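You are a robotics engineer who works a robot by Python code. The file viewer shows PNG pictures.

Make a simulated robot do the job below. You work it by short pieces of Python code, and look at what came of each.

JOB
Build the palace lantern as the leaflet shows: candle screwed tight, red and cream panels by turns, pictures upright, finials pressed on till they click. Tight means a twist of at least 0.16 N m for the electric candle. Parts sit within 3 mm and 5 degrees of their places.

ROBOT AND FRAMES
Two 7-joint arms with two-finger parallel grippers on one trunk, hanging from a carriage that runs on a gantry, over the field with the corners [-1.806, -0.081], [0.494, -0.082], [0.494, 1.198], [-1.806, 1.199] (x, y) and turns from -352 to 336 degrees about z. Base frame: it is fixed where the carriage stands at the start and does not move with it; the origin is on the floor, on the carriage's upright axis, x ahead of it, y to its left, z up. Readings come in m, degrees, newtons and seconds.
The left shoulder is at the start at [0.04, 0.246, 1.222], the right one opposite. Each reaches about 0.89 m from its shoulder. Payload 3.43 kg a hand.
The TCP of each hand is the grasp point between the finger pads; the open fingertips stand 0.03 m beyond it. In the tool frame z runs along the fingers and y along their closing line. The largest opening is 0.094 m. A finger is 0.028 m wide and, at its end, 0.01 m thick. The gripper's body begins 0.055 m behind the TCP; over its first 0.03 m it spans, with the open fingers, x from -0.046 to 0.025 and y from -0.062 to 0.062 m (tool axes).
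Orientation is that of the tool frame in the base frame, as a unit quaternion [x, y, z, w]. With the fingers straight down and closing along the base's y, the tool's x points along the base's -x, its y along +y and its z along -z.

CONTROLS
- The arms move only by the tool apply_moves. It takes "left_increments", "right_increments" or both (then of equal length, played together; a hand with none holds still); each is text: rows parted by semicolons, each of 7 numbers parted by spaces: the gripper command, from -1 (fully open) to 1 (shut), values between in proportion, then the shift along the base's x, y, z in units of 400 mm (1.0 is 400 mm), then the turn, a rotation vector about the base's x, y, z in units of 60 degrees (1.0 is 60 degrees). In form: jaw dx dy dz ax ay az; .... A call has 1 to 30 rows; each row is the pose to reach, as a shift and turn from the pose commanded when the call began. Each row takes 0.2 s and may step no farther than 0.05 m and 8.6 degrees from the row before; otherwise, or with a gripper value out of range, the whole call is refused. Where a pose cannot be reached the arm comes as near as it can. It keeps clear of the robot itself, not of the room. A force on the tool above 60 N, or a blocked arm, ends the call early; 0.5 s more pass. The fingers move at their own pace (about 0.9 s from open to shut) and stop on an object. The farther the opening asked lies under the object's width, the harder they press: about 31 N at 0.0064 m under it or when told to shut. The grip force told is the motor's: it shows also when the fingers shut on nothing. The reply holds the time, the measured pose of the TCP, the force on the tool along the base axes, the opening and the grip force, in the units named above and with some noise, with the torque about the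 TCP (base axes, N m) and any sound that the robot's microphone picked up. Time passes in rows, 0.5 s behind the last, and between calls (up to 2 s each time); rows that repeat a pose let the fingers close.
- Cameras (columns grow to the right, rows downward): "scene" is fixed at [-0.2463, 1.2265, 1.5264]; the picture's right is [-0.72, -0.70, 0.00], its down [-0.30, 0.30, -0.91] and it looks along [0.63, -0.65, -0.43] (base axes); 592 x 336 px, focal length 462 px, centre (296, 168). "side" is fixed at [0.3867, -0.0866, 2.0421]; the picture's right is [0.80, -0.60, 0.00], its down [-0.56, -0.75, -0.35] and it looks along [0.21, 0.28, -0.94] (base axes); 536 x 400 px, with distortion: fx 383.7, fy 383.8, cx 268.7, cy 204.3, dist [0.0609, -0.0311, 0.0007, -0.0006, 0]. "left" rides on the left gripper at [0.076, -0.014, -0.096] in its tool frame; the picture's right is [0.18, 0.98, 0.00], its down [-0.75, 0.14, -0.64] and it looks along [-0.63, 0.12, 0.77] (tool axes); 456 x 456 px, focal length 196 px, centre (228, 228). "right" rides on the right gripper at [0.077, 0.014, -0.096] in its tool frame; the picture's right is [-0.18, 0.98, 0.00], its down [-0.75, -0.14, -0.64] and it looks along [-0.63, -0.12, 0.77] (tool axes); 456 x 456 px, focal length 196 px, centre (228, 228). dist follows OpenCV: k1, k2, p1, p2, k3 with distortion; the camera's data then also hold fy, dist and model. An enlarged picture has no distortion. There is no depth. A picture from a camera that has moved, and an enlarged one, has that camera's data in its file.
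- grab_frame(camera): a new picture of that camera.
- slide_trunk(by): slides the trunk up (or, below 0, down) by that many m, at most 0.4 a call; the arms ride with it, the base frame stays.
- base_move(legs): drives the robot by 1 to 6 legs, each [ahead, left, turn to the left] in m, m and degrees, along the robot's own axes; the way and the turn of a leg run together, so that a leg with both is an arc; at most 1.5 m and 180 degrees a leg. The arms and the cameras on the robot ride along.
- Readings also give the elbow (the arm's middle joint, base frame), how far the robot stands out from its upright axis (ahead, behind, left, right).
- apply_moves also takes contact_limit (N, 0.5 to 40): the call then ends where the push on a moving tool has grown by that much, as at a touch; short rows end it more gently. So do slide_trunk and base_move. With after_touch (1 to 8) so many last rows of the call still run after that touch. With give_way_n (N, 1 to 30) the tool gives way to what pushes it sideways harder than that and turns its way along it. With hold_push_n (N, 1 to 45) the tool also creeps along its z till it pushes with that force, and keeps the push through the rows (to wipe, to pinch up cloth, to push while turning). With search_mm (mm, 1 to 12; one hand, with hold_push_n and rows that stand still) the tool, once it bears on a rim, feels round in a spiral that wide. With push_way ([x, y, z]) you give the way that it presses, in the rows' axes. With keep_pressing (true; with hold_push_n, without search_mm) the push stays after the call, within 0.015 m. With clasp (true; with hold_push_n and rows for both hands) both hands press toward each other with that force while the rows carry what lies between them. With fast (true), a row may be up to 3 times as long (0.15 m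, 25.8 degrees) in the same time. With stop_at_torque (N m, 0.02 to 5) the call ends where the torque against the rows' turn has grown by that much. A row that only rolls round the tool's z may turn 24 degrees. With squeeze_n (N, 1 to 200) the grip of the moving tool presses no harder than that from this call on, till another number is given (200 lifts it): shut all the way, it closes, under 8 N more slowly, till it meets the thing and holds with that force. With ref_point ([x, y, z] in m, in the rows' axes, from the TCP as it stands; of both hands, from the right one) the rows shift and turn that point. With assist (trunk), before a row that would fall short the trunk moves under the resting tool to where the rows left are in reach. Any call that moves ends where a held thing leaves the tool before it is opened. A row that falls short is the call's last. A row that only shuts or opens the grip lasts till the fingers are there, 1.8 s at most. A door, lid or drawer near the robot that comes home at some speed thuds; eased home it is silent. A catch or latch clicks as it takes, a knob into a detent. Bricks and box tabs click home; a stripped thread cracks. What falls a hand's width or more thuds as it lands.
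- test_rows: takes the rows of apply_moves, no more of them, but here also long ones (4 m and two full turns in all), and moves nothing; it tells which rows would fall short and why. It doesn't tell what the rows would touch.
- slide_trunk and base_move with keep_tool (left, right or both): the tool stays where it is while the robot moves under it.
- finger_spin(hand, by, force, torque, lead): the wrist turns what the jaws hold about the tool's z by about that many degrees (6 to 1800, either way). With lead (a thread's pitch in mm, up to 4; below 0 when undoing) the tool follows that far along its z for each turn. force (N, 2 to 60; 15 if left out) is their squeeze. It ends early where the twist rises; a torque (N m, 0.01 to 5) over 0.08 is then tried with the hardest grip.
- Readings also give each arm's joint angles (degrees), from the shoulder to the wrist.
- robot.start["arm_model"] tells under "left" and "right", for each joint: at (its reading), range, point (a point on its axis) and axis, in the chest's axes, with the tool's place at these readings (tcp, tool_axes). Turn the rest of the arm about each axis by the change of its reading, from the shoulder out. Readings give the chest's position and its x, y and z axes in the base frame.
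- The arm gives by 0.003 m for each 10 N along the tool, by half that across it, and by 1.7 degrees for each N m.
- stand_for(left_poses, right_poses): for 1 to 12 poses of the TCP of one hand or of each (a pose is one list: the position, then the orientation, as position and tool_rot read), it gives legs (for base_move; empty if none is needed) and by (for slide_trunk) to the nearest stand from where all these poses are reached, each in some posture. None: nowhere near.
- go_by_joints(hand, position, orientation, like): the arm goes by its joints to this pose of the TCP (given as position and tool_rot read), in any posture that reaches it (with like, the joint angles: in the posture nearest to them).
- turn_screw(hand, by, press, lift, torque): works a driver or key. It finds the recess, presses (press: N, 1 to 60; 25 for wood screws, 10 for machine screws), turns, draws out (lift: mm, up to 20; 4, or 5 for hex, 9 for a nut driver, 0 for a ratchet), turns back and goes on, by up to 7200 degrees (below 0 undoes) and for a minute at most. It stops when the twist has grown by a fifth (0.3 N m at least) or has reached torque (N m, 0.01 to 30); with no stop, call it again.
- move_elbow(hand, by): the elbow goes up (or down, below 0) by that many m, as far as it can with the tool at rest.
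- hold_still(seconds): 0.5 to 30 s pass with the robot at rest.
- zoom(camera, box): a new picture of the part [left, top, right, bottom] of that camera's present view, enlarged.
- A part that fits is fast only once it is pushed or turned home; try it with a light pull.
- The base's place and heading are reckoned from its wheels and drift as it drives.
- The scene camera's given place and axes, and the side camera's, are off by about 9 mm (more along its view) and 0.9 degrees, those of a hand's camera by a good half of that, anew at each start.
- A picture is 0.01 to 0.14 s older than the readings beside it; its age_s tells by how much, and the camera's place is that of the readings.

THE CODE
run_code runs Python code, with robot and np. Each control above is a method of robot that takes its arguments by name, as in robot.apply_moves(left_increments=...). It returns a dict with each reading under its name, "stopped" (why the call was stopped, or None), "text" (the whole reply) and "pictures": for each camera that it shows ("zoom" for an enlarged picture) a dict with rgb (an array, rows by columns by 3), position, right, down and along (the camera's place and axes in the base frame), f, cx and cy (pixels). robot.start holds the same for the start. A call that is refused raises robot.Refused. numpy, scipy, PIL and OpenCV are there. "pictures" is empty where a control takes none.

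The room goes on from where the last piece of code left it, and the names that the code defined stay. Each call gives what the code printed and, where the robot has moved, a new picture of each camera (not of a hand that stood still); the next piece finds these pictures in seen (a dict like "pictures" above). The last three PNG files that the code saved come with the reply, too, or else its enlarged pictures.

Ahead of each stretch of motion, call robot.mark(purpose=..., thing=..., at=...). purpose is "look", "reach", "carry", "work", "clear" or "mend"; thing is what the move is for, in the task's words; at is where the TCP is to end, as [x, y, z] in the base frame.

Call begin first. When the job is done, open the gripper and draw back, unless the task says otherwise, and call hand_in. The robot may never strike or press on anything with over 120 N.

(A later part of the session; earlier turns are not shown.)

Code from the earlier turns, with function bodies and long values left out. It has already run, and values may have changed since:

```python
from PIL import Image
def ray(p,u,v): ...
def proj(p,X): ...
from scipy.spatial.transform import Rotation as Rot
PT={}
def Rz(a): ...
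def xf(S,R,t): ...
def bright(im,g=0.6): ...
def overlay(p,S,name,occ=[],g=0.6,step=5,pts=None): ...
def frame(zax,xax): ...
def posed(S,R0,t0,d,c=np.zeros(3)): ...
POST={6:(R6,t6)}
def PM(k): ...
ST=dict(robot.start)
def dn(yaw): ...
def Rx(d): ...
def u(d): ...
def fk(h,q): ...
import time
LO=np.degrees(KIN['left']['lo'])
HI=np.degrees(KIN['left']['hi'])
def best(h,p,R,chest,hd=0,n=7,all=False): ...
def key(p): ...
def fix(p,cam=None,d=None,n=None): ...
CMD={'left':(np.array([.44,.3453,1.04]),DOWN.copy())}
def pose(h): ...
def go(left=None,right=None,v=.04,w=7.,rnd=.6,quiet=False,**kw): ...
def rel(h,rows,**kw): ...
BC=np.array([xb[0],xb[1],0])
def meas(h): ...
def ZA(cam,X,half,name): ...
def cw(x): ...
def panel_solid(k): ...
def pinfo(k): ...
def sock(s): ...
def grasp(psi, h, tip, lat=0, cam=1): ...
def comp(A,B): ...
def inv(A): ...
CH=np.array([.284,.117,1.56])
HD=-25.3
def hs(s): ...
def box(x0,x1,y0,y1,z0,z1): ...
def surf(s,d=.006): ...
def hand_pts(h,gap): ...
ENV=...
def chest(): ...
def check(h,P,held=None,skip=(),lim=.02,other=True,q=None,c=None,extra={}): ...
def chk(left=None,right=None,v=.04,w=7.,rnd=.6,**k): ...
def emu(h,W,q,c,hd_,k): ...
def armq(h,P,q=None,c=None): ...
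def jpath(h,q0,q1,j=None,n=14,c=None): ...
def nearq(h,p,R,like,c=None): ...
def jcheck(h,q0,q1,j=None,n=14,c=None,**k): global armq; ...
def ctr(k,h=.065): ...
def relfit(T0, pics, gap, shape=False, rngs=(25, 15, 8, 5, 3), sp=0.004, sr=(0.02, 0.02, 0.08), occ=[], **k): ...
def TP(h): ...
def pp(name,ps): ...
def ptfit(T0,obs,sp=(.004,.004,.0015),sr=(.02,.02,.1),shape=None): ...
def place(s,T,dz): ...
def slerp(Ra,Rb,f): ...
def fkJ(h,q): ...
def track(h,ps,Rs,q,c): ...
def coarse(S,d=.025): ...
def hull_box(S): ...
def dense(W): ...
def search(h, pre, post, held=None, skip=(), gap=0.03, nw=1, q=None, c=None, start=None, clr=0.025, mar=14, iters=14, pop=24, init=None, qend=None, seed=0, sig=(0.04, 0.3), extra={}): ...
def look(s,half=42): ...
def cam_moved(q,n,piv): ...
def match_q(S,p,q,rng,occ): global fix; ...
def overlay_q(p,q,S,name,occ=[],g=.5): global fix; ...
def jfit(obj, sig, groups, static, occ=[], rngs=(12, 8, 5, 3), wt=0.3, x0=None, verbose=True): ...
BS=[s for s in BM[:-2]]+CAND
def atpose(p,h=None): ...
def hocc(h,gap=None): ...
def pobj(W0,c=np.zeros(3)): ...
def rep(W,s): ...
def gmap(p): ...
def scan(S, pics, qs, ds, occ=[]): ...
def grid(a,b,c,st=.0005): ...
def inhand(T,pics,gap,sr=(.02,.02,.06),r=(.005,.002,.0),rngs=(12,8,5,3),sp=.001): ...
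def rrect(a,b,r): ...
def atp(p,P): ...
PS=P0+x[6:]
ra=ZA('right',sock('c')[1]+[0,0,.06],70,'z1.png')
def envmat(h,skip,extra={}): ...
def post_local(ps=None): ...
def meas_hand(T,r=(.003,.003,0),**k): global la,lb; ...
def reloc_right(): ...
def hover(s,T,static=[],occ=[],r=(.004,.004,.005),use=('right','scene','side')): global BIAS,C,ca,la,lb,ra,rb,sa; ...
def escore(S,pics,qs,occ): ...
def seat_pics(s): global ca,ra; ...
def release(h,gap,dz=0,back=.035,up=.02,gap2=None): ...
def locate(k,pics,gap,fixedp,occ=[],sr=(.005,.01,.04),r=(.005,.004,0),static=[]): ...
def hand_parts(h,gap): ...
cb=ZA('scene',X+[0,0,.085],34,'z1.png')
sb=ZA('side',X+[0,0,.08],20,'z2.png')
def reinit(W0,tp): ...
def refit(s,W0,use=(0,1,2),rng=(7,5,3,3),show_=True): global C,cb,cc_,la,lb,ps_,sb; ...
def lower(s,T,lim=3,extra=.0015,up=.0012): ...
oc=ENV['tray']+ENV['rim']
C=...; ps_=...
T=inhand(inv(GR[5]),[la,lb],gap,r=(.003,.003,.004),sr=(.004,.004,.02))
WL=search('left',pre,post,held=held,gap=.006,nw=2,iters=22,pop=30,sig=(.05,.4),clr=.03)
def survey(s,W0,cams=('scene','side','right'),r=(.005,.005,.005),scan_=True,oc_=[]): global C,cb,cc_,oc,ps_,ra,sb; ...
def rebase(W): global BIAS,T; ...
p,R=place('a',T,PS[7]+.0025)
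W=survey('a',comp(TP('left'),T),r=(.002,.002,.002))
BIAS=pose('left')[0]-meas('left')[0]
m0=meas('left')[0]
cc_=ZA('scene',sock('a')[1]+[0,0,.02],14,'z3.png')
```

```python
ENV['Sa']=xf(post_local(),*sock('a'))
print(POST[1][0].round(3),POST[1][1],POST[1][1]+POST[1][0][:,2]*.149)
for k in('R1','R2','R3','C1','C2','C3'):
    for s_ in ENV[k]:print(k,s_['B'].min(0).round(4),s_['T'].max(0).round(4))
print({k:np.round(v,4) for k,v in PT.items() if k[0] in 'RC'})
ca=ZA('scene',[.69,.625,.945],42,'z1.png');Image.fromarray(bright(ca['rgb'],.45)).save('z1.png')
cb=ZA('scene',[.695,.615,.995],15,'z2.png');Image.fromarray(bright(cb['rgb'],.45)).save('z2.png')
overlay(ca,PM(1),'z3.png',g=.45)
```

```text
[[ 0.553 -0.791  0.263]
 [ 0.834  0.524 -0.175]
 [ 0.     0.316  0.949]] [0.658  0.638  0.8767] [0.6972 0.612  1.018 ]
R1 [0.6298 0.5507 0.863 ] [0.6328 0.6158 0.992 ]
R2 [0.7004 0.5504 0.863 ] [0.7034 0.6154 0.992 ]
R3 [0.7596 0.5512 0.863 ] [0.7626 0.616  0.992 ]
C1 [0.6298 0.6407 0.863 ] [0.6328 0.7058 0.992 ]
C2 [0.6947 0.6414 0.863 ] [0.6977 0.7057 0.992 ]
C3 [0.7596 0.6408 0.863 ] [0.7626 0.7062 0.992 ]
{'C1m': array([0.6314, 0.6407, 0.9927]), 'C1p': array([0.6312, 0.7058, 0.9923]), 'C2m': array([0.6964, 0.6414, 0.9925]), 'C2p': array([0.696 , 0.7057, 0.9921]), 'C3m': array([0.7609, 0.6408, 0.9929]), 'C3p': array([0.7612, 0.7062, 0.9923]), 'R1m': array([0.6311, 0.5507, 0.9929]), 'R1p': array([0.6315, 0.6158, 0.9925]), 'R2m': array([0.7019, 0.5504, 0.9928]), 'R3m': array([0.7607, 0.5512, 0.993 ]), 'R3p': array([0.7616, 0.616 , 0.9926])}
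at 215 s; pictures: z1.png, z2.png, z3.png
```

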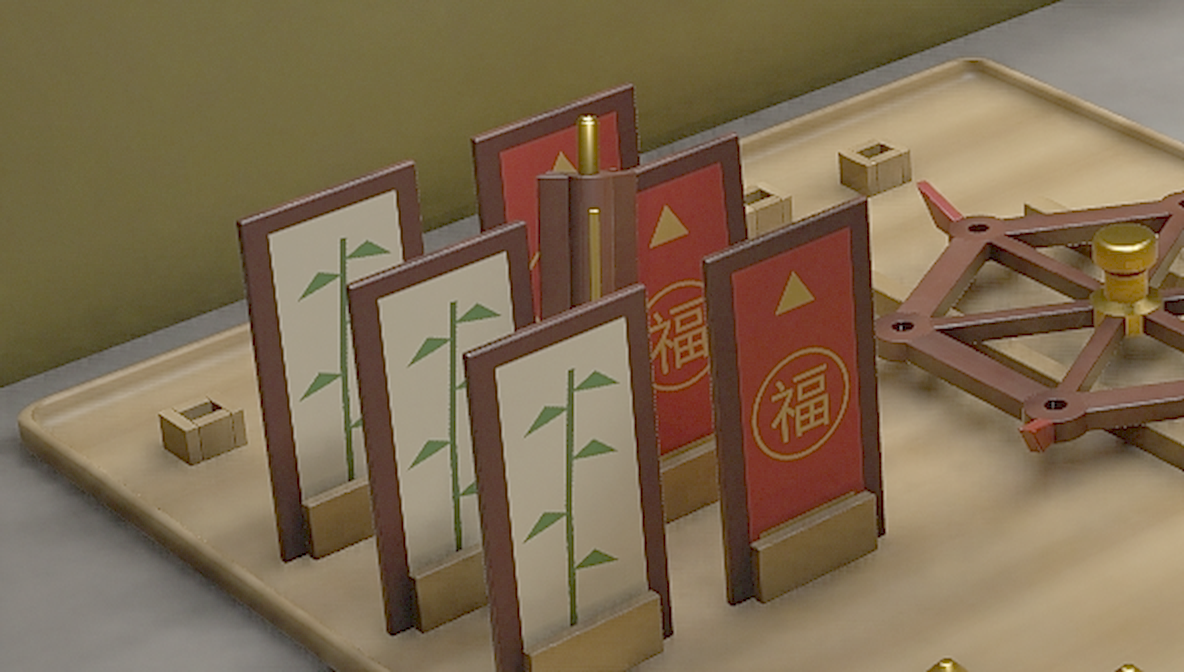

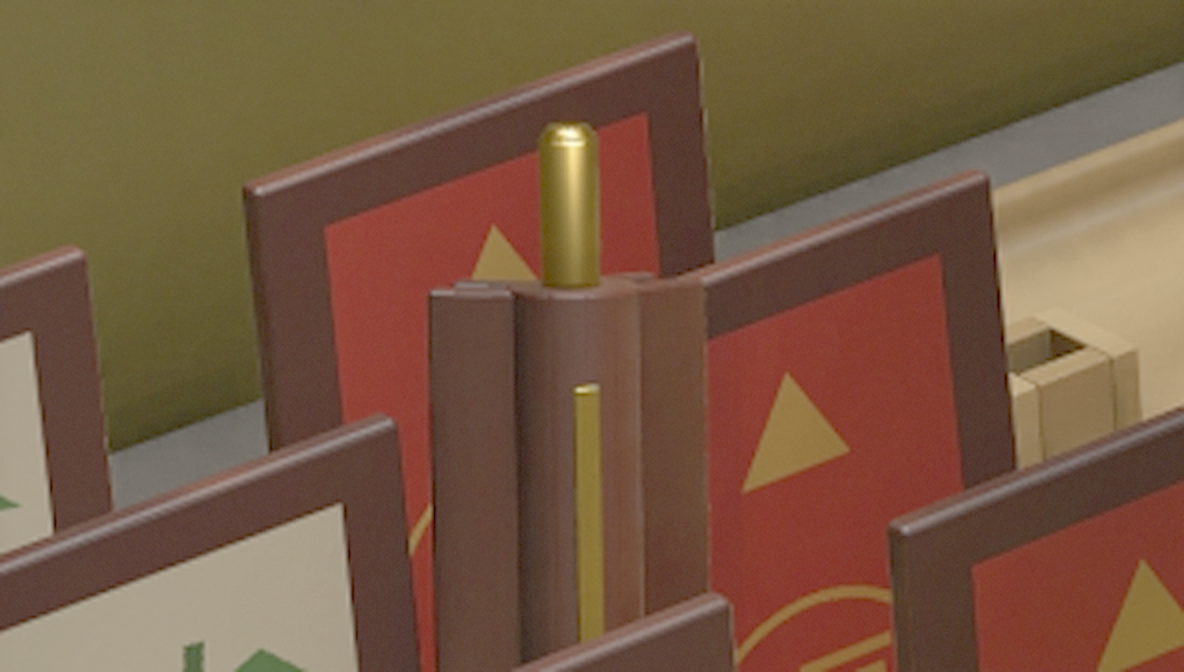

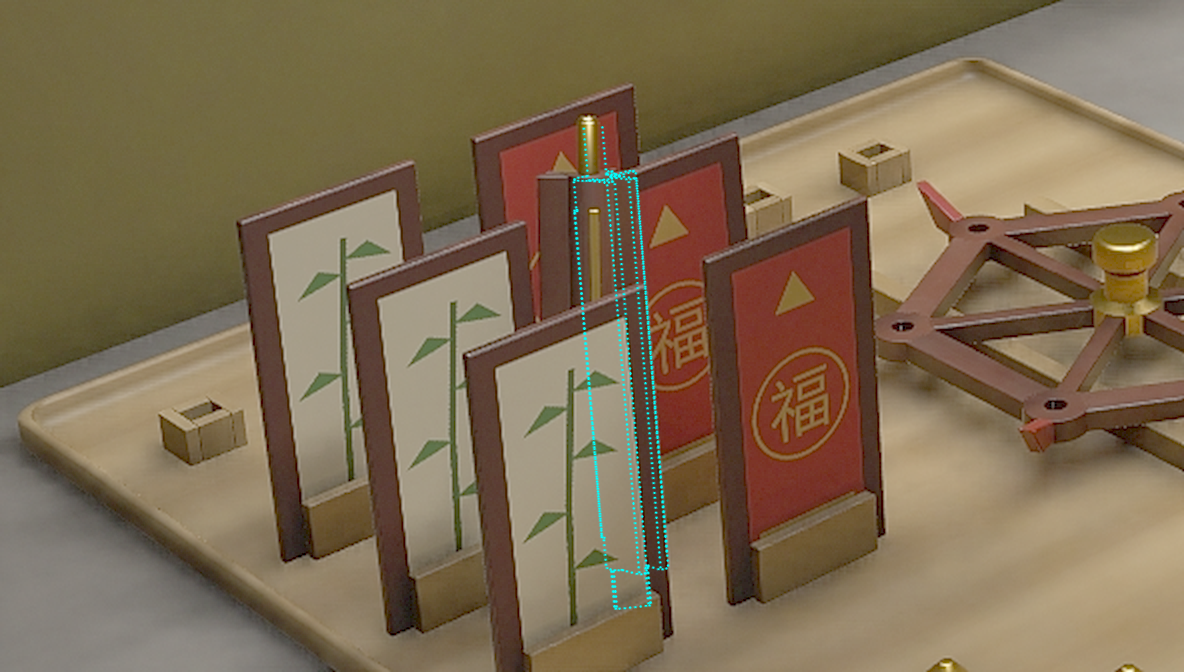

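```python
tp=np.array([.698,.612,1.019]);print(proj(fix(cb),tp))
o_,d_=ray(fix(cb),570,128);tp=o_+d_*((tp-o_)@d_);print(tp)
oc=ENV['C1']+ENV['C2']+ENV['R1'];res=[]
for az in(150,162,175):
  for la_ in(325,335):
    z=np.r_[np.sin(np.radians(18))*u(la_)[:2],np.cos(np.radians(18))];xx=u(az)-z*(u(az)@z);xx/=np.linalg.norm(xx)
    R0=np.c_[xx,np.cross(z,xx),z];W0=(R0,tp-z*.149);c=np.array([0,0,.149])
    x,C,ps_=jfit(pobj(W0,c),[.0006,.0006,.0006,.03,.03,.1],[([cb],.0003,.0001)],[],oc,rngs=(16,12,8,5,3),verbose=False)
    W=posed([],*W0,x,c)[1:];sc=scan(xf(post_local(),*W),[cb],[C[0][0]],np.zeros((1,3)),oc)[0]
    lo=min(s_['B'][:,2].min() for s_ in xf(post_local(),*W))
    print(az,la_,sc.round(2),W[0][:,2].round(3),np.degrees(np.arctan2(W[0][1,0],W[0][0,0])).round(1),(W[1]-W[0][:,2]*PS[7]).round(4),lo.round(4));res.append((sc,W,C[0][0]))
sc,W,q=max(res,key=lambda a:a[0]);overlay_q(cb,q,xf(post_local(),*W),'z2.png',oc,g=.45)
print(ENV['shelf'][0]['B'],ENV['shelf'][0]['T'][0])
```

```text
[[575.8947 130.0239]]
[0.6985 0.6125 1.0193]
150 325 132.28 [ 0.251 -0.206  0.946] 152.6 [0.6579 0.6466 0.8654] 0.8633
150 335 94.22 [ 0.331 -0.176  0.927] 149.9 [0.6443 0.6409 0.8682] 0.8659
162 325 115.93 [ 0.257 -0.193  0.947] 167.5 [0.6569 0.6446 0.8649] 0.8628
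162 335 85.77 [ 0.335 -0.152  0.93 ] 165.8 [0.6441 0.6375 0.8679] 0.8656
175 325 100.21 [ 0.294 -0.189  0.937] 173.8 [0.6509 0.644  0.8667] 0.8643
175 335 98.59 [ 0.319 -0.191  0.928] -179.5 [0.6461 0.6431 0.8681] 0.8656
[[ 0.738 -0.5    1.31 ]
 [ 0.952 -0.5    1.31 ]
 [ 0.952  1.2    1.31 ]
 [ 0.738  1.2    1.31 ]] [ 0.738 -0.5    2.2  ]
at 215 s; pictures: z2.png
```

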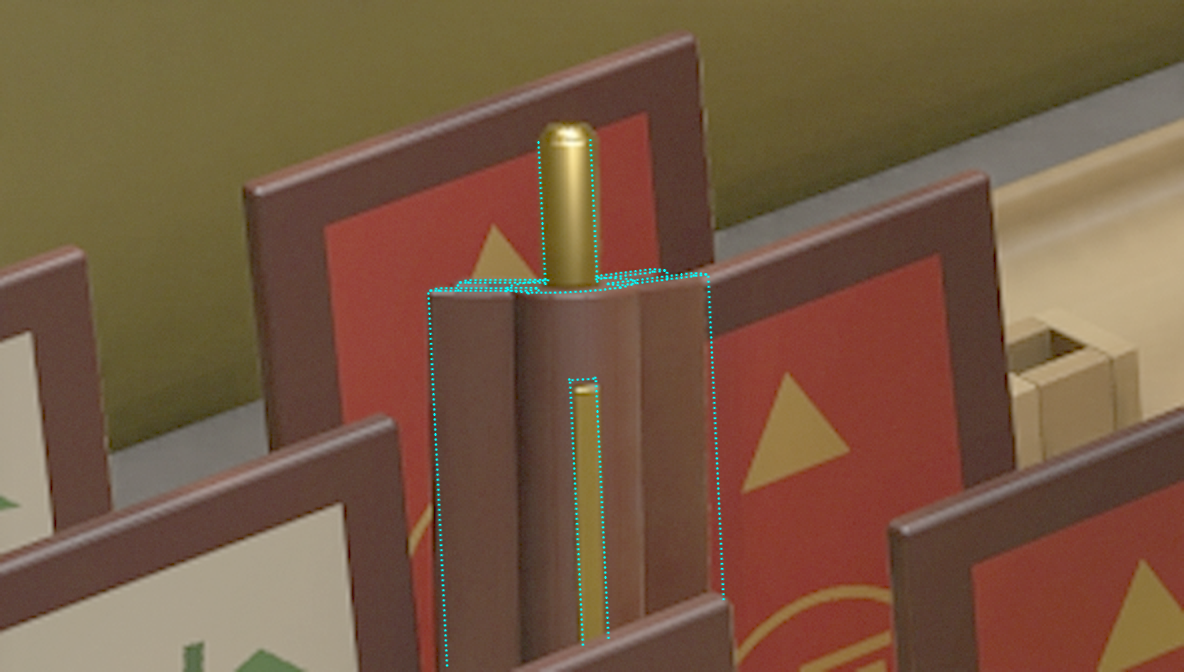

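```python
res=[]
for az in(152,158):
  for la_ in(312,316,320):
    z=np.r_[np.sin(np.radians(19))*u(la_)[:2],np.cos(np.radians(19))];xx=u(az)-z*(u(az)@z);xx/=np.linalg.norm(xx)
    R0=np.c_[xx,np.cross(z,xx),z];W0=(R0,tp-z*.149);c=np.array([0,0,.149])
    x,C,ps_=jfit(pobj(W0,c),[.0006,.0006,.0006,.02,.02,.05],[([cb],.0003,.0001)],[],oc,rngs=(12,8,5,3),verbose=False)
    W=posed([],*W0,x,c)[1:];sc=scan(xf(post_local(),*W),[cb],[C[0][0]],np.zeros((1,3)),oc)[0]
    lo=min(s_['B'][:,2].min() for s_ in xf(post_local(),*W))
    print(az,la_,sc.round(2),W[0][:,2].round(3),np.degrees(np.arctan2(W[0][1,0],W[0][0,0])).round(1),(W[1]-W[0][:,2]*PS[7]).round(4),lo.round(4));res.append((sc,W,C[0][0]))
sc,W,q=max(res,key=lambda a:a[0]);overlay_q(cb,q,xf(post_local(),*W),'z2.png',oc,g=.45);POST[1]=W;ENV['P1']=PM(1)
print(LO,HI)
```

```text
152 312 162.26 [ 0.239 -0.232  0.943] 158.7 [0.6598 0.6504 0.8659] 0.8637
152 316 163.42 [ 0.242 -0.232  0.942] 158.7 [0.6593 0.6505 0.8661] 0.8638
152 320 163.24 [ 0.246 -0.232  0.941] 158.5 [0.6587 0.6505 0.8662] 0.864
158 312 161.79 [ 0.239 -0.232  0.943] 159.1 [0.6598 0.6505 0.8659] 0.8637
158 316 162.93 [ 0.242 -0.233  0.942] 159.1 [0.6592 0.6506 0.8661] 0.8638
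158 320 162.54 [ 0.241 -0.227  0.944] 158.9 [0.6595 0.6499 0.8657] 0.8635
[ -66.  -23. -147.    2.  -84. -115. -172.] [170. 147. 147. 144.  84. 115. 172.]
at 215 s; pictures: z2.png
```

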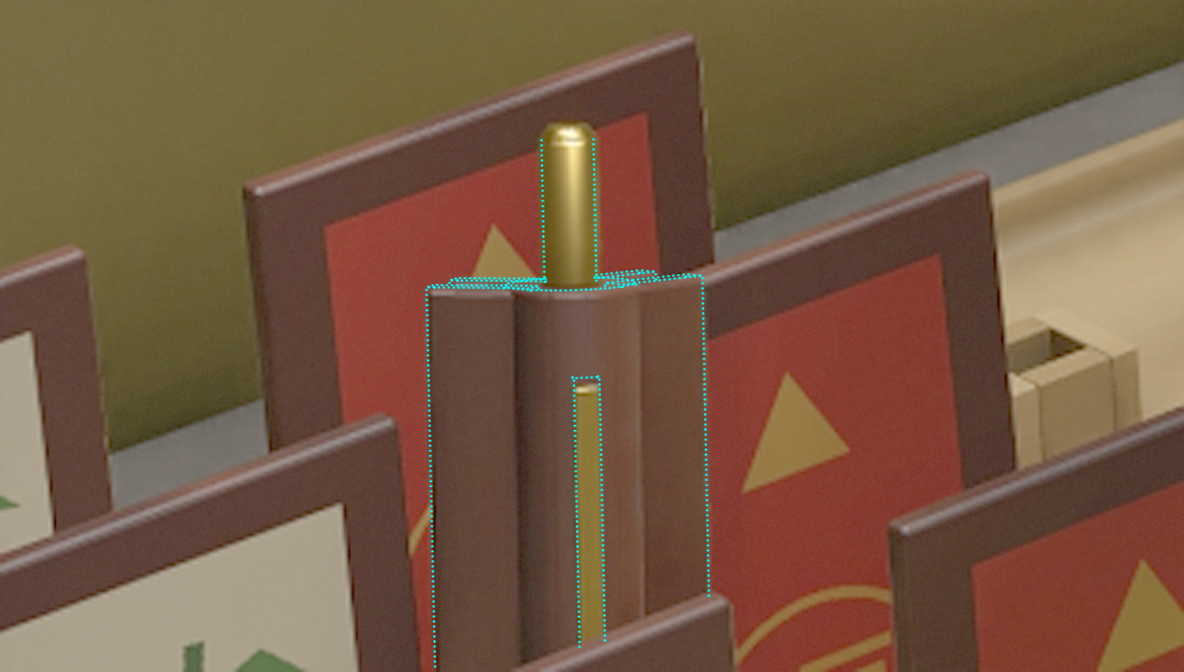

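```python
def sim(W,q,c,h='left'):
    ps,Rs,n=dense(W);k=np.cumsum([len(p) for p in ps])-1;ps=np.concatenate(ps);Rs=np.concatenate(Rs);Q,J,err=track(h,ps,Rs,q,c)
    m=np.minimum(Q-LO,HI-Q).min(1)
    arm=np.stack([J[:,5],J[:,4],.67*J[:,4]+.33*J[:,3],.33*J[:,4]+.67*J[:,3],J[:,3]],1)
    dx=.738-arm[...,0];dz=1.31-arm[...,2];d=np.where((dx>0)&(dz>0),np.hypot(dx,dz),np.maximum(dx,dz))-np.array([.055,.055,.05,.055,.065])
    return dict(Q=Q[k],m=m.min(),shelf=d.min(),err=err,n=n,J=J[k],ms=m[k])
def pin_grasp(psi,th,cam=1,off=.006):
    d=u(psi);t=np.radians(th);zt=-(np.cos(t)*np.array([0,0,1.])+np.sin(t)*d);xl=np.cos(t)*d-np.sin(t)*np.array([0,0,1.])
    R=frame(zt,xl*cam);off=off if th>5 else 0
    # lower corner of the fingertip edge 1.8 mm over the shoulder; pin enters the end face 'off' from its middle, toward that corner
    tipc=np.array([0,0,PS[0]+.0018+(.014-off)*np.sin(t)])-xl*off
    return R,tipc-zt*.03
q0=np.array(ST['left_joint angles']);p,R=pose('left');out=[]
for dzc in(0,.06,.125):
  c=chest()+[0,0,dzc];st=(p-R[:,2]*.035+[0,0,.02+dzc],R)
  for psi in range(-180,180,30):
    for th in(0,20,35,50):
      for cam in(1,-1):
        if th==0 and cam==-1:continue
        g=pin_grasp(psi,th,cam);Rp,pp=comp(POST[1],g);pe,Re=place('d',inv(g),0)
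        up=POST[1][0][:,2];Rm=slerp(Rp,Re,.3)
        W_=[st,(np.array([.6,.35,1.13]),slerp(R,Rp,.6)),(pp+up*.03,Rp),(pp,Rp),(pp+[-.005,0,.015],Rp),(np.array([.655,.55,pp[2]+.05]),Rm),(np.array([.45,.1,pe[2]+.05]),slerp(Rp,Re,.7)),(np.array([.41,-.1,pe[2]+.05]),slerp(Rp,Re,.9)),(pe+[0,0,.03],Re),(pe,Re)]
        s=sim(W_,q0,c);out.append((min(s['m'],30)+min(s['shelf']*1e3,30)*.7-s['n']*.5-max(s['err']-.006,0)*3000,dzc,psi,th,cam,s))
out.sort(key=lambda a:-a[0])
for a in out[:25]:s=a[-1];print(np.round(a[:5],2),'m %.0f shelf %.0f rows %.0f err %.3f'%(s['m'],s['shelf']*1e3,s['n'],s['err']),s['Q'][2].round(),s['Q'][-1].round())
```

```text
[-33.12   0.12  90.    20.     1.  ] m -20 shelf 19 rows 50 err 0.006 [-23.  19.  20.  88.  41. -80.  34.] [  12.  -22.  -41.   61.   49. -100.  185.]
[-35.95   0.06  60.    35.     1.  ] m -28 shelf 66 rows 46 err 0.008 [-47.  25.  24. 110.   7. -69.  50.] [  22.  -25.  -40.   54.   22. -120.  183.]
[-42.68   0.06  30.    35.     1.  ] m -29 shelf 75 rows 43 err 0.010 [-75.  55.  29. 110. -20. -40.  85.] [  23.  -29.  -35.   48.  -23. -121.  198.]
[-47.33   0.06  90.    20.     1.  ] m -34 shelf 18 rows 50 err 0.007 [-28.  26.  17.  98.  52. -92.  29.] [  13.  -17.  -47.   76.   42. -113.  197.]
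[-50.83   0.12  60.    20.     1.  ] m -45 shelf 30 rows 47 err 0.007 [-34.  30.  29.  92. -41. -68.  86.] [  12.  -21.  -34.   62.  -15. -103.  214.]
[-51.6    0.12  90.    35.     1.  ] m -46 shelf 28 rows 49 err 0.006 [-12.   3.  27.  83.  67. -49.  -0.] [ 47. -38.  19.   3.  71. -69. 151.]
[-56.46   0.12  30.    35.     1.  ] m -15 shelf 75 rows 43 err 0.019 [-56.  44.  18.  99. -16. -39.  67.] [  29.  -32.  -47.   27.   13. -104.  169.]
[-62.04   0.     0.    35.    -1.  ] m -34 shelf 37 rows 49 err 0.014 [ -96.   56.   53.  111.  -31.  -12. -111.] [  19.  -26.  -48.   64.  -27. -131.   -2.]
[-64.81   0.    90.    20.     1.  ] m -40 shelf 18 rows 50 err 0.010 [ -34.   38.   13.  106.   66. -105.   24.] [  15.  -15.  -50.   85.   39. -122.  204.]
[-65.83   0.    60.    35.     1.  ] m -46 shelf 65 rows 46 err 0.012 [-52.  32.  37. 118. -38. -73.  91.] [  16.  -32.  -22.   65.  -18. -130.  215.]
[-69.18   0.12  60.    35.     1.  ] m -21 shelf 68 rows 46 err 0.022 [-39.  20.  19.  98.  19. -60.  37.] [  29.  -32.  -34.   27.   35. -103.  169.]
[-74.41   0.06  90.    35.     1.  ] m -54 shelf 13 rows 49 err 0.007 [-11.   2.  30.  96.  79. -51. -20.] [ 49. -42.  27.  14.  99. -62. 124.]
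[-75.     0.12 -60.    20.    -1.  ] m 9 shelf -74 rows 51 err 0.008 [  13.   82.  -72.   73.  -40.   16. -154.] [ 20.  -5. -73.  77. -13. -94. -57.]
[-76.93   0.06 120.    50.     1.  ] m -47 shelf -6 rows 53 err 0.005 [ 12.  -5.  46.  72.  83. -11.  -1.] [ 47. -39.  54.  29. 106. -59. 125.]
[-77.09   0.12 120.    50.     1.  ] m -37 shelf -14 rows 53 err 0.007 [15. -1. 48. 52. 78. -8. 14.] [ 50. -29.  64.   7.  80. -52. 148.]
[-78.68   0.   120.    50.     1.  ] m -53 shelf 1 rows 53 err 0.006 [ 12.  -8.  46.  87.  86. -10. -14.] [ 48. -43.  49.  40. 125. -59. 108.]
[-79.92   0.12  30.    35.    -1.  ] m -34 shelf 45 rows 48 err 0.020 [-100.  103.    9.   99.    8.  -36.  -52.] [  30.  -31.  -39.   27.  -14. -104.   12.]
[-80.44   0.12 -30.    35.    -1.  ] m -31 shelf 4 rows 50 err 0.015 [ -43.   88.  -34.   82.   -1.   17. -117.] [  25.  -51.  -50.   -3.   76.  -59. -110.]
[-91.94   0.12 -30.    20.     1.  ] m -24 shelf -33 rows 42 err 0.014 [-90.  99.  13.  85. -13.   8.  71.] [  19.  -11.  -67.   69.   -9. -100.  142.]
[-93.12   0.   -30.    50.    -1.  ] m -73 shelf 48 rows 50 err 0.012 [-103.   62.   51.   94.  -21.   28. -136.] [-105.  -96.  -50.   62.   15.   69. -208.]
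[-93.45   0.12 120.     0.     1.  ] m -12 shelf -72 rows 52 err 0.008 [  32.   78.  -88.   77.  -52.   -6. -147.] [ 45.  -7. -86.  65. -77. -44.  14.]
[-95.25   0.12 -30.    20.    -1.  ] m -2 shelf -52 rows 49 err 0.017 [ -18.   86.  -45.   83.  -27.    5. -121.] [  19.  -15.  -57.   63.  -46. -100.   -8.]
[-95.82   0.    90.    35.     1.  ] m -53 shelf 1 rows 49 err 0.012 [ -5.  -2.  37. 106.  87. -47. -41.] [ 49. -47.  30.  28. 118. -54. 106.]
[-96.5    0.12 120.    35.     1.  ] m -14 shelf -74 rows 52 err 0.007 [  59.   50. -135.   68.  -69.  -13. -117.] [ 55.  -1. -96.  58. -63.   9.   3.]
[-99.59   0.12 150.    20.     1.  ] m -11 shelf -80 rows 49 err 0.009 [  38.   63.  -88.   61.  -76.  -15. -115.] [ 39.   6. -77.  76. -65. -33.  28.]
at 215 s; pictures: none, as the robot has not moved
```

```python
def shelf_d(J):
    arm=np.stack([J[...,5,:],J[...,4,:],.67*J[...,4,:]+.33*J[...,3,:],.33*J[...,4,:]+.67*J[...,3,:],J[...,3,:]],-2)
    dx=.738-arm[...,0];dz=1.31-arm[...,2];return (np.where((dx>0)&(dz>0),np.hypot(dx,dz),np.maximum(dx,dz))-np.array([.055,.055,.05,.055,.065])).min(-1)
def stat(p,R,c,hd,h='left',sh=.015):
    r_=best(h,p,R,c,hd,all=True)
    if r_[1] is None:return -99,np.zeros(7),0
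    m,Q=r_;J=np.array([fk(h,np.radians(q))[2]@Rz(np.radians(hd)).T+c for q in Q]);d=shelf_d(J);s=m-np.maximum(sh-d,0)*2000;i=s.argmax();return s[i],Q[i],d[i]
t0=time.time();c=np.r_[CH[:2],1.61]
for psi,th in((30,30),(45,25),(45,32),(60,25),(60,32),(75,25),(75,35),(90,25),(0,30),(-30,35)):
    for cam in(1,-1):
        g=pin_grasp(psi,th,cam);Rp,pp=comp(POST[1],g);pe,Re=place('d',inv(g),0)
        a=stat(pp+[0,0,.015],Rp,c,HD);b=stat(pe,Re,c,HD);b2=stat(pe+[0,0,.17],Re,c,HD)
        print(psi,th,cam,'pick %.0f'%a[0],a[1].round(),'%.0f'%(a[2]*1e3),'| place %.0f'%b[0],b[1].round(),'high %.0f'%b2[0])
print(time.time()-t0)
```

```text
30 30 1 pick 33 [-33.  10.  47.  99. -31. -57.  24.] 73 | place -3 [  23.  -26.  -44.   41.   -8. -106. -174.] high -13
30 30 -1 pick 27 [ -39.   17.   41.   99.  -32.  -54. -144.] 73 | place -3 [  23.  -26.  -46.   41.   -0. -106.    0.] high -13
45 25 1 pick 34 [-32.  11.  41.  99. -16. -67.  30.] 58 | place 0 [  18.  -23.  -42.   52.    2. -105. -171.] high -2
45 25 -1 pick 33 [ -5.  86. -60.  98. -28. -36. -42.] 8 | place 0 [  18.  -23.  -43.   52.    5. -105.    6.] high -2
45 32 1 pick 39 [-27.  85. -42. 101. -17. -44. 132.] 41 | place -5 [  24.  -28.  -36.   38.   -3. -105. -168.] high -11
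45 32 -1 pick 43 [  5.  86. -76. 101. -16. -43. -45.] 39 | place -5 [  24.  -28.  -36.   38.   -3. -105.   12.] high -11
60 25 1 pick 35 [-31.  12.  32.  98.  10. -70.  27.] 58 | place 0 [  16.  -23.  -37.   55.    7. -104. -165.] high 4
60 25 -1 pick 32 [ -34.   17.   31.   99.   -2.  -71. -138.] 58 | place 0 [  16.  -23.  -37.   55.    7. -104.   15.] high 4
60 32 1 pick 33 [-33.  10.  28.  99.  23. -62.  18.] 78 | place -4 [  22.  -27.  -30.   43.   -2. -106. -159.] high -3
60 32 -1 pick 45 [-20.  79. -40.  99. -33. -52. -30.] 20 | place -4 [  22.  -27.  -30.   43.   -2. -106.   21.] high -3
75 25 1 pick 38 [-28.  16.  23.  95.  36. -74.  24.] 57 | place 0 [  13.  -23.  -34.   58.   13. -103. -159.] high 6
75 25 -1 pick 34 [ -32.   20.   22.   96.   21.  -76. -138.] 57 | place 0 [  13.  -23.  -34.   58.   13. -103.   21.] high 3
75 35 1 pick 35 [-31.  19.  13.  94.  48. -65.  24.] 84 | place -4 [  41.  -27.  -10.   11.  -55.  -90. -102.] high 4
75 35 -1 pick 37 [-29.  65. -18.  95. -47. -66. -24.] 19 | place -4 [ 41. -27. -10.  11. -55. -90.  78.] high 4
90 25 1 pick 35 [-30.  36.  19.  90. -49. -80. 129.] 25 | place 7 [  58.  -16. -102.   41.  -75.    4.  -24.] high 6
90 25 -1 pick 35 [-30.  36.  19.  90. -49. -80. -51.] 25 | place 7 [  58.  -16. -102.   41.  -75.    4.  156.] high 6
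0 30 1 pick 26 [-40.  28.  44.  90. -57. -37.  30.] 59 | place 0 [  23.  -23.  -62.   47.    1. -106.  159.] high -16
0 30 -1 pick 24 [ -42.   31.   41.   90.  -55.  -34. -147.] 59 | place 0 [  23.  -23.  -62.   47.    1. -106.  -21.] high -16
-30 35 1 pick 21 [-44.  47.  34.  75. -63.  -8.  15.] 26 | place 4 [  25.  -19.  -80.   53.    1. -105.  141.] high -19
-30 35 -1 pick 18 [ 12.   4.  91.  84.   1. -97.  63.] 44 | place 4 [  25.  -19.  -80.   53.    1. -105.  -39.] high -19
4.793050765991211
at 215 s; pictures: none, as the robot has not moved
```

```python
g=pin_grasp(65,25,-1);Rp,pp=comp(POST[1],g);pe,Re=place('d',inv(g),0)
tasks={'pk':(pp+[0,0,.015],Rp),'Sd':(pe,Re),'Sdh':(pe+[0,0,.17],Re)}
tasks['C3']=(np.array([.761,.66,1.03]),Rx(30)@dn(90));tasks['C1']=(np.array([.631,.673,1.03]),dn(90))
for a in(43,163,283):tasks['pn%d'%a]=(np.r_[BC[:2]+.0736*u(a)[:2],1.18],dn(a+90))
tasks['fin133']=(np.r_[BC[:2]+.085*u(133)[:2],1.08],dn(0));tasks['fin313']=(np.r_[BC[:2]+.085*u(313)[:2],1.08],dn(0))
tasks['F1']=(np.array([.43,.396,.90]),dn(0));tasks['F6']=(np.array([.459,.762,.895]),dn(0));tasks['crown']=(np.array([.672,.399,.92]),dn(0))
print(list(tasks),tasks['C3'][1][:,2])
t0=time.time();SS=[]
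for x_ in(.1,.18,.26):
  for y_ in(-.06,.03,.116):
    for hd in(-25,-5,15):
        c=np.array([x_,y_,1.61]);v=[]
        for k,(p,R) in tasks.items():
            r_=best(h='left',p=p,R=R,chest=c,hd=hd,n=6);v.append(r_[0])
        SS.append((min(v),x_,y_,hd,np.round(v)))
for a in sorted(SS,key=lambda a:-a[0])[:14]:print(a[1:4],a[4])
print(time.time()-t0)
```

```text
['pk', 'Sd', 'Sdh', 'C3', 'C1', 'pn43', 'pn163', 'pn283', 'fin133', 'fin313', 'F1', 'F6', 'crown'] [ 0.     0.5   -0.866]
(0.18, 0.116, -25) [45.  0.  3. 49. 59. 25. 24. 21. 25. 20. 54. 20. 50.]
(0.26, 0.116, -25) [39.  0.  5. 48. 45. 22. 18. 17. 22. 19. 51. 32. 55.]
(0.1, -0.06, -25) [ 26.  16.  16. -99. -99.  25.  22.  25.  30.  28.  67. -99. -99.]
(0.1, -0.06, -5) [-99.   4.   3. -99. -99.  23.  24.  23.  28.  20.  54. -99. -99.]
(0.1, -0.06, 15) [-99. -99. -17. -99. -99.  14.  19.  -1.  23.  -8.  41. -99. -99.]
(0.1, 0.03, -25) [ 52.  11.  15. -99. -99.  22.  22.  25.  26.  28.  65. -99.  37.]
(0.1, 0.03, -5) [ 26. -99.  -9. -99. -99.  24.  25.  10.  26.   5.  53. -99. -99.]
(0.1, 0.03, 15) [-99. -99. -99. -99. -99.  -1.   9. -12.  12. -99.  44. -99. -99.]
(0.1, 0.116, -25) [ 49. -99.  -2. -99.  46.  25.  23.  21.  26.  17.  60. -99.  42.]
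(0.1, 0.116, -5) [ 43. -99. -99. -99.  32.  13.  14.  -5.  19. -99.  49. -99. -99.]
(0.1, 0.116, 15) [-99. -99. -99. -99. -99. -11.  -2. -99.   2. -99.  43. -99. -99.]
(0.18, -0.06, -25) [ 54.  20.  20. -99. -99.  19.  12.  22.  26.  28.  60. -99.  45.]
(0.18, -0.06, -5) [ 40.   6.   9. -99. -99.  24.  20.  24.  26.  24.  60. -99.  25.]
(0.18, -0.06, 15) [-99.  -7. -18. -99. -99.  20.  19.   8.  24.   4.  49. -99. -99.]
1.895653486251831
at 215 s; pictures: none, as the robot has not moved
```

```python
SS=[]
for x_ in(.14,.19,.24,.284,.33):
  for y_ in(-.075,-.03,.02,.07,.116):
    for hd in(-55,-45,-35,-25,-15):
        c=np.array([x_,y_,1.61]);v=[]
        for k,(p,R) in tasks.items():
            r_=best(h='left',p=p,R=R,chest=c,hd=hd,n=6);v.append(r_[0])
        SS.append((min(v),x_,y_,hd,np.round(v)))
for a in sorted(SS,key=lambda a:-a[0])[:12]:print(a[1:4],a[4])
print('post only')
for a in sorted(SS,key=lambda a:-a[4][:3].min())[:16]:print(a[1:4],a[4])
```

```text
(0.33, 0.07, -15) [43.  3.  1. 50. 60. 22. 11. 10. 22. 17. 52. 15. 55.]
(0.33, 0.116, -25) [43.  0.  4. 42. 28. 22. 11. 12. 21. 17. 51. 33. 57.]
(0.284, 0.116, -25) [42.  0.  5. 44. 57. 24. 16. 15. 23. 19. 51. 33. 57.]
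(0.19, 0.116, -25) [45.  0.  4. 51. 60. 23. 23. 19. 25. 20. 53. 23. 51.]
(0.24, 0.116, -25) [41.  0.  5. 49. 55. 22. 20. 18. 22. 20. 51. 31. 53.]
(0.33, 0.116, -15) [38. -6. -8. 46. 55. 21.  6.  8. 20. 11. 50. 42. 53.]
(0.284, 0.116, -15) [43. -7. -9. 47. 56. 23. 12.  9. 20. 11. 50. 40. 50.]
(0.24, 0.116, -15) [ 43.  -8. -12.  48.  52.  23.  16.  10.  23.  10.  52.  36.  48.]
(0.14, -0.075, -55) [ 25.  25.  16. -99. -99.  14.   0.  16.  17.  34.  42. -99.  29.]
(0.14, -0.075, -45) [ 37.  23.  13. -99. -99.  17.   4.  18.  21.  32.  47. -99.  35.]
(0.14, -0.075, -35) [ 41.  21.  17. -99. -99.  22.  10.  24.  25.  29.  54. -99.  36.]
(0.14, -0.075, -25) [ 39.  19.  16. -99. -99.  24.  15.  24.  29.  28.  61. -99.  31.]
post only
(0.284, 0.07, -55) [ 42.  27.  26.  49.  29.   7.   8.  20.  20.  28.  45. -99.  52.]
(0.284, 0.02, -45) [ 51.  25.  26.  56.  34.   8.   6.  21.  19.  27.  45. -99.  56.]
(0.33, 0.116, -55) [ 44.  26.  25.  49.  31.  10.  15.  23.  24.  25.  45. -99.  55.]
(0.24, 0.116, -55) [ 41.  25.  24.  52.  35.  16.  14.  21.  24.  29.  50. -99.  58.]
(0.284, 0.116, -55) [ 47.  25.  24.  46.  33.  13.  14.  23.  24.  27.  48. -99.  54.]
(0.33, 0.07, -55) [ 39.  27.  24.  44.  27.   5.   9.  21.  21.  25.  43. -99.  52.]
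(0.33, 0.07, -45) [ 33.  24.  26.  53.  37.  10.  13.  22.  24.  26.  46. -99.  57.]
(0.24, 0.02, -55) [ 46.  25.  23.  42.  19.   6.   2.  16.  17.  28.  44. -99.  51.]
(0.24, 0.07, -45) [ 52.  23.  23.  57.  41.  17.  13.  23.  25.  27.  50. -99.  62.]
(0.284, 0.07, -45) [ 29.  23.  23.  58.  40.  13.  13.  23.  24.  26.  49. -99.  58.]
(0.33, 0.02, -45) [ 45.  25.  23.  53.  32.   4.   7.  18.  20.  26.  44. -99.  54.]
(0.33, 0.02, -35) [ 28.  23.  25.  61.  41.  10.  10.  22.  22.  25.  49. -99.  61.]
(0.19, 0.07, -55) [ 45.  25.  22.  46.  32.  16.   9.  20.  22.  30.  49. -99.  59.]
(0.284, 0.02, -35) [ 42.  22.  23.  57.  46.  14.  10.  22.  23.  26.  49. -99.  65.]
(0.284, 0.116, -45) [ 46.  22.  24.  58.  38.  18.  19.  23.  24.  26.  50. -99.  57.]
(0.33, -0.03, -35) [ 37.  22.  25.  55.  37.   5.   4.  17.  18.  23.  47. -99.  61.]
at 215 s; pictures: none, as the robot has not moved
```

```python
HD0=HD;q0=np.array(ST['left_joint angles']);p,R=pose('left');c=np.r_[CH[:2],1.61];dzc=1.61-chest()[2];out=[]
st=(p-R[:,2]*.035+[0,0,.02+dzc],R)
def turned(P,a,c):Rr=Rz(np.radians(a));return (Rr@(P[0]-c)+c,Rr@P[1])
for psi,th in((30,30),(45,25),(45,32),(60,25),(60,32),(75,25),(75,32),(90,25),(90,32)):
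  for cam in(1,-1):
   for turn in(-20,-28):
    g=pin_grasp(psi,th,cam);Rp,pp=comp(POST[1],g);pe,Re=place('d',inv(g),0);up=POST[1][0][:,2]
    Ru=Rot.from_rotvec(np.cross(up,[0,0,1])).as_matrix()@Rp
    HD=HD0;ex=(np.array([.56,.42,1.14]),Rz(np.radians(25))@Ru)
    s1=sim([st,(np.array([.6,.38,1.15]),slerp(R,Rp,.65)),(pp+up*.03,Rp),(pp,Rp),(pp+[-.005,0,.015],Rp),(np.array([.64,.58,1.1]),Ru),(np.array([.63,.5,1.12]),Ru),ex],q0,c)
    HD=HD0+turn;e2=turned(ex,turn,c)
    s2=sim([e2,(np.array([.57,.1,pe[2]+.18]),slerp(e2[1],Re,.6)),(pe+[0,0,.17],Re),(pe,Re)],s1['Q'][-1],c);HD=HD0
    print(psi,th,cam,turn,'m %.0f shelf %.0f rows %.0f err %.3f'%(s1['m'],s1['shelf']*1e3,s1['n'],s1['err']),s1['Q'][2].round(),'| m %.0f shelf %.0f rows %.0f err %.3f'%(s2['m'],s2['shelf']*1e3,s2['n'],s2['err']),s2['Q'][-2].round(),s2['Q'][-1].round())
```

```text
30 30 1 -20 m -12 shelf 57 rows 27 err 0.010 [-55.  51.  16.  97. -24. -40.  78.] | m -42 shelf 129 rows 18 err 0.025 [ 35. -51.  17.  62. 126. -22.  51.] [ 40. -39.  29.  23.  96. -34.  85.]
30 30 1 -28 m -12 shelf 57 rows 27 err 0.010 [-55.  51.  16.  97. -24. -40.  78.] | m -45 shelf 119 rows 19 err 0.019 [ 33. -48.  18.  74. 129. -21.  45.] [ 32. -38.  25.  41. 102. -37.  75.]
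30 30 -1 -20 m -32 shelf 32 rows 30 err 0.017 [-98. 100.  15.  97.  -3. -31. -52.] | m -56 shelf 129 rows 18 err 0.030 [  35.  -42.    1.   56.  139.  -38. -137.] [ 38. -36.   6.  18.  97. -56. -91.]
30 30 -1 -28 m -32 shelf 32 rows 30 err 0.017 [-98. 100.  15.  97.  -3. -31. -52.] | m -60 shelf 120 rows 19 err 0.023 [  32.  -38.    2.   69.  144.  -33. -143.] [  31.  -31.    2.   32.  109.  -61. -104.]
45 25 1 -20 m -8 shelf 41 rows 28 err 0.027 [-45.  43.  19.  95. -35. -53.  87.] | m -166 shelf -12 rows 18 err 0.265 [ 42. -15. -34.  63. 207. -46.  -9.] [ 36. -16. -20.  27. 250. -86. -62.]
45 25 1 -28 m -8 shelf 41 rows 28 err 0.027 [-45.  43.  19.  95. -35. -53.  87.] | m -93 shelf 13 rows 18 err 0.119 [ 33. -21. -15.  74. 177. -45.  20.] [  41.  -26.  -29.    4.  138. -111.   65.]
45 25 -1 -20 m -35 shelf -4 rows 29 err 0.020 [-101.  104.   23.   96.  -20.  -32.  -28.] | m -28 shelf 66 rows 18 err 0.006 [  15.   -7.  -38.   97.   17. -138.    7.] [  10.   -9.  -35.   73.   18. -111.    2.]
45 25 -1 -28 m -35 shelf -4 rows 29 err 0.020 [-101.  104.   23.   96.  -20.  -32.  -28.] | m -28 shelf 3 rows 18 err 0.005 [  12.   -2.  -34.  104.   20. -140.    8.] [   6.   -5.  -30.   80.   21. -113.    1.]
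45 32 1 -20 m -8 shelf 65 rows 27 err 0.013 [-48.  36.  19.  98. -14. -53.  68.] | m -48 shelf 100 rows 18 err 0.023 [ 40. -47.  20.  58. 132. -30.  58.] [ 44. -35.  30.  16.  95. -44.  98.]
45 32 1 -28 m -8 shelf 65 rows 27 err 0.013 [-48.  36.  19.  98. -14. -53.  68.] | m -53 shelf 98 rows 18 err 0.017 [ 36. -43.  20.  70. 137. -28.  52.] [ 35. -34.  25.  35. 105. -48.  85.]
45 32 -1 -20 m -37 shelf 24 rows 30 err 0.030 [-103.  105.   20.   98.  -12.  -41.  -30.] | m -79 shelf 99 rows 18 err 0.038 [  43.  -32.   -6.   43.  163.  -54. -147.] [ 40. -32.  -6.  13.  95. -78. -77.]
45 32 -1 -28 m -37 shelf 24 rows 30 err 0.030 [-103.  105.   20.   98.  -12.  -41.  -30.] | m -84 shelf 90 rows 18 err 0.028 [  36.  -26.   -5.   62.  168.  -45. -152.] [ 38. -25. -14.  16. 114. -91. -93.]
60 25 1 -20 m -6 shelf 42 rows 29 err 0.057 [-38.  28.  25.  95. -20. -67.  71.] | m -31 shelf 5 rows 18 err 0.024 [  21.    0.  -47.   97.   42. -141.  186.] [  12.   -9.  -39.   71.   46. -112.  171.]
60 25 1 -28 m -6 shelf 42 rows 29 err 0.057 [-38.  28.  25.  95. -20. -67.  71.] | m -31 shelf -39 rows 18 err 0.015 [  18.    7.  -44.  104.   45. -142.  187.] [   9.   -3.  -35.   78.   50. -115.  171.]
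60 25 -1 -20 m -37 shelf -24 rows 29 err 0.024 [-103.  110.   25.   94.  -30.  -33.   -5.] | m -31 shelf 92 rows 18 err 0.023 [   4.  -28.  -11.   99.  -25. -137.   40.] [   6.  -17.  -11.   74.  -28. -111.   44.]
60 25 -1 -28 m -37 shelf -24 rows 29 err 0.024 [-103.  110.   25.   94.  -30.  -33.   -5.] | m -30 shelf 67 rows 18 err 0.018 [   2.  -26.   -5.  105.  -24. -138.   39.] [   2.  -16.   -4.   82.  -27. -112.   43.]
60 32 1 -20 m -5 shelf 62 rows 29 err 0.013 [-39.  23.  20.  97.   9. -63.  47.] | m -52 shelf 68 rows 18 err 0.017 [ 40. -45.  22.  61. 136. -35.  65.] [ 40. -35.  28.  25.  99. -52. 102.]
60 32 1 -28 m -5 shelf 62 rows 29 err 0.013 [-39.  23.  20.  97.   9. -63.  47.] | m -57 shelf 64 rows 18 err 0.013 [ 37. -41.  23.  74. 141. -31.  58.] [ 34. -32.  25.  39. 109. -56.  91.]
60 32 -1 -20 m -106 shelf -4 rows 30 err 0.150 [-106.  112.   24.   96.  -29.  -42.   -1.] | m -104 shelf -16 rows 18 err 0.006 [-130.  182.  129.   67. -125.  -22.  161.] [-133.  188.  120.   30.  -96.  -33.  125.]
60 32 -1 -28 m -106 shelf -4 rows 30 err 0.150 [-106.  112.   24.   96.  -29.  -42.   -1.] | m -105 shelf -49 rows 18 err 0.005 [-134.  172.  132.   79. -125.  -18.  168.] [-139.  176.  126.   46. -101.  -34.  136.]
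75 25 1 -20 m -4 shelf 39 rows 31 err 0.056 [-30.  19.  21.  93.  21. -74.  42.] | m -32 shelf 17 rows 18 err 0.013 [  21.    3.  -49.   99.   53. -141.  193.] [  12.   -9.  -36.   71.   58. -112.  172.]
75 25 1 -28 m -4 shelf 39 rows 31 err 0.056 [-30.  19.  21.  93.  21. -74.  42.] | m -32 shelf -30 rows 18 err 0.008 [  18.   10.  -45.  105.   56. -143.  195.] [   9.   -3.  -34.   78.   64. -115.  171.]
75 25 -1 -20 m -55 shelf -37 rows 28 err 0.081 [-105.  116.   26.   91.  -39.  -29.   18.] | m -62 shelf -5 rows 18 err 0.011 [  43.    2.  -45.   81. -125.  -27.  180.] [ 35.   1. -48.  53. -98. -45. 145.]
75 25 -1 -28 m -55 shelf -37 rows 28 err 0.081 [-105.  116.   26.   91.  -39.  -29.   18.] | m -61 shelf -28 rows 18 err 0.006 [  39.    9.  -40.   91. -126.  -25.  186.] [  30.    8.  -41.   63. -102.  -45.  152.]
75 32 1 -20 m -5 shelf 57 rows 30 err 0.013 [-27.  14.  19.  91.  46. -63.  18.] | m -55 shelf 38 rows 18 err 0.010 [ 39. -43.  24.  67. 139. -37.  70.] [ 36. -34.  26.  34. 103. -59. 107.]
75 32 1 -28 m -5 shelf 57 rows 30 err 0.013 [-27.  14.  19.  91.  46. -63.  18.] | m -60 shelf 34 rows 18 err 0.008 [ 36. -40.  26.  79. 144. -34.  64.] [ 32. -30.  25.  45. 113. -62.  96.]
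75 32 -1 -20 m -52 shelf -34 rows 29 err 0.036 [-108.  121.   25.   92.  -43.  -36.   26.] | m -53 shelf -135 rows 18 err 0.004 [-107.  166.   88.   86.  -86.   16.  175.] [-119.  177.   75.   57.  -73.   14.  157.]
75 32 -1 -28 m -52 shelf -34 rows 29 err 0.036 [-108.  121.   25.   92.  -43.  -36.   26.] | m -53 shelf -152 rows 18 err 0.003 [-107.  155.   88.   96.  -81.   16.  181.] [-119.  165.   77.   69.  -69.   12.  164.]
90 25 1 -20 m -39 shelf 38 rows 32 err 0.079 [-16.  13.  21.  83.  63. -69.  10.] | m -80 shelf 32 rows 18 err 0.015 [ 30. -32.   2.  78. 164. -50.  62.] [  35.  -23.  -14.   22.  140. -107.   93.]
90 25 1 -28 m -39 shelf 38 rows 32 err 0.079 [-16.  13.  21.  83.  63. -69.  10.] | m -82 shelf 32 rows 18 err 0.007 [ 27. -28.   7.  89. 166. -44.  60.] [ 28. -19.   1.  41. 154. -93.  74.]
90 25 -1 -20 m -40 shelf -53 rows 28 err 0.027 [-106.  122.   26.   87.  -46.  -22.   37.] | m -45 shelf -152 rows 18 err 0.005 [-95. 161.  73. 101. -64.  15. 200.] [-111.  170.   63.   77.  -53.   12.  186.]
90 25 -1 -28 m -40 shelf -53 rows 28 err 0.027 [-106.  122.   26.   87.  -46.  -22.   37.] | m -44 shelf -168 rows 18 err 0.003 [-94. 151.  71. 108. -60.  13. 205.] [-110.  160.   61.   85.  -48.    9.  191.]
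90 32 1 -20 m -18 shelf 56 rows 32 err 0.010 [-13.   6.  26.  83.  67. -54.   1.] | m -64 shelf 11 rows 18 err 0.009 [ 36. -40.  21.  73. 148. -43.  72.] [ 31. -30.  12.  39. 112. -78. 111.]
90 32 1 -28 m -18 shelf 56 rows 32 err 0.010 [-13.   6.  26.  83.  67. -54.   1.] | m -68 shelf 9 rows 18 err 0.009 [ 33. -36.  24.  85. 152. -39.  67.] [ 28. -25.  16.  46. 126. -78.  96.]
90 32 -1 -20 m -43 shelf -55 rows 29 err 0.013 [-109.  128.   25.   86.  -50.  -26.   46.] | m -49 shelf -148 rows 18 err 0.003 [-101.  159.   79.   95.  -69.   20.  193.] [-115.  170.   68.   69.  -58.   18.  178.]
90 32 -1 -28 m -43 shelf -55 rows 29 err 0.013 [-109.  128.   25.   86.  -50.  -26.   46.] | m -49 shelf -165 rows 18 err 0.002 [-100.  149.   78.  104.  -65.   18.  199.] [-115.  159.   68.   79.  -53.   15.  183.]
at 215 s; pictures: none, as the robot has not moved
```

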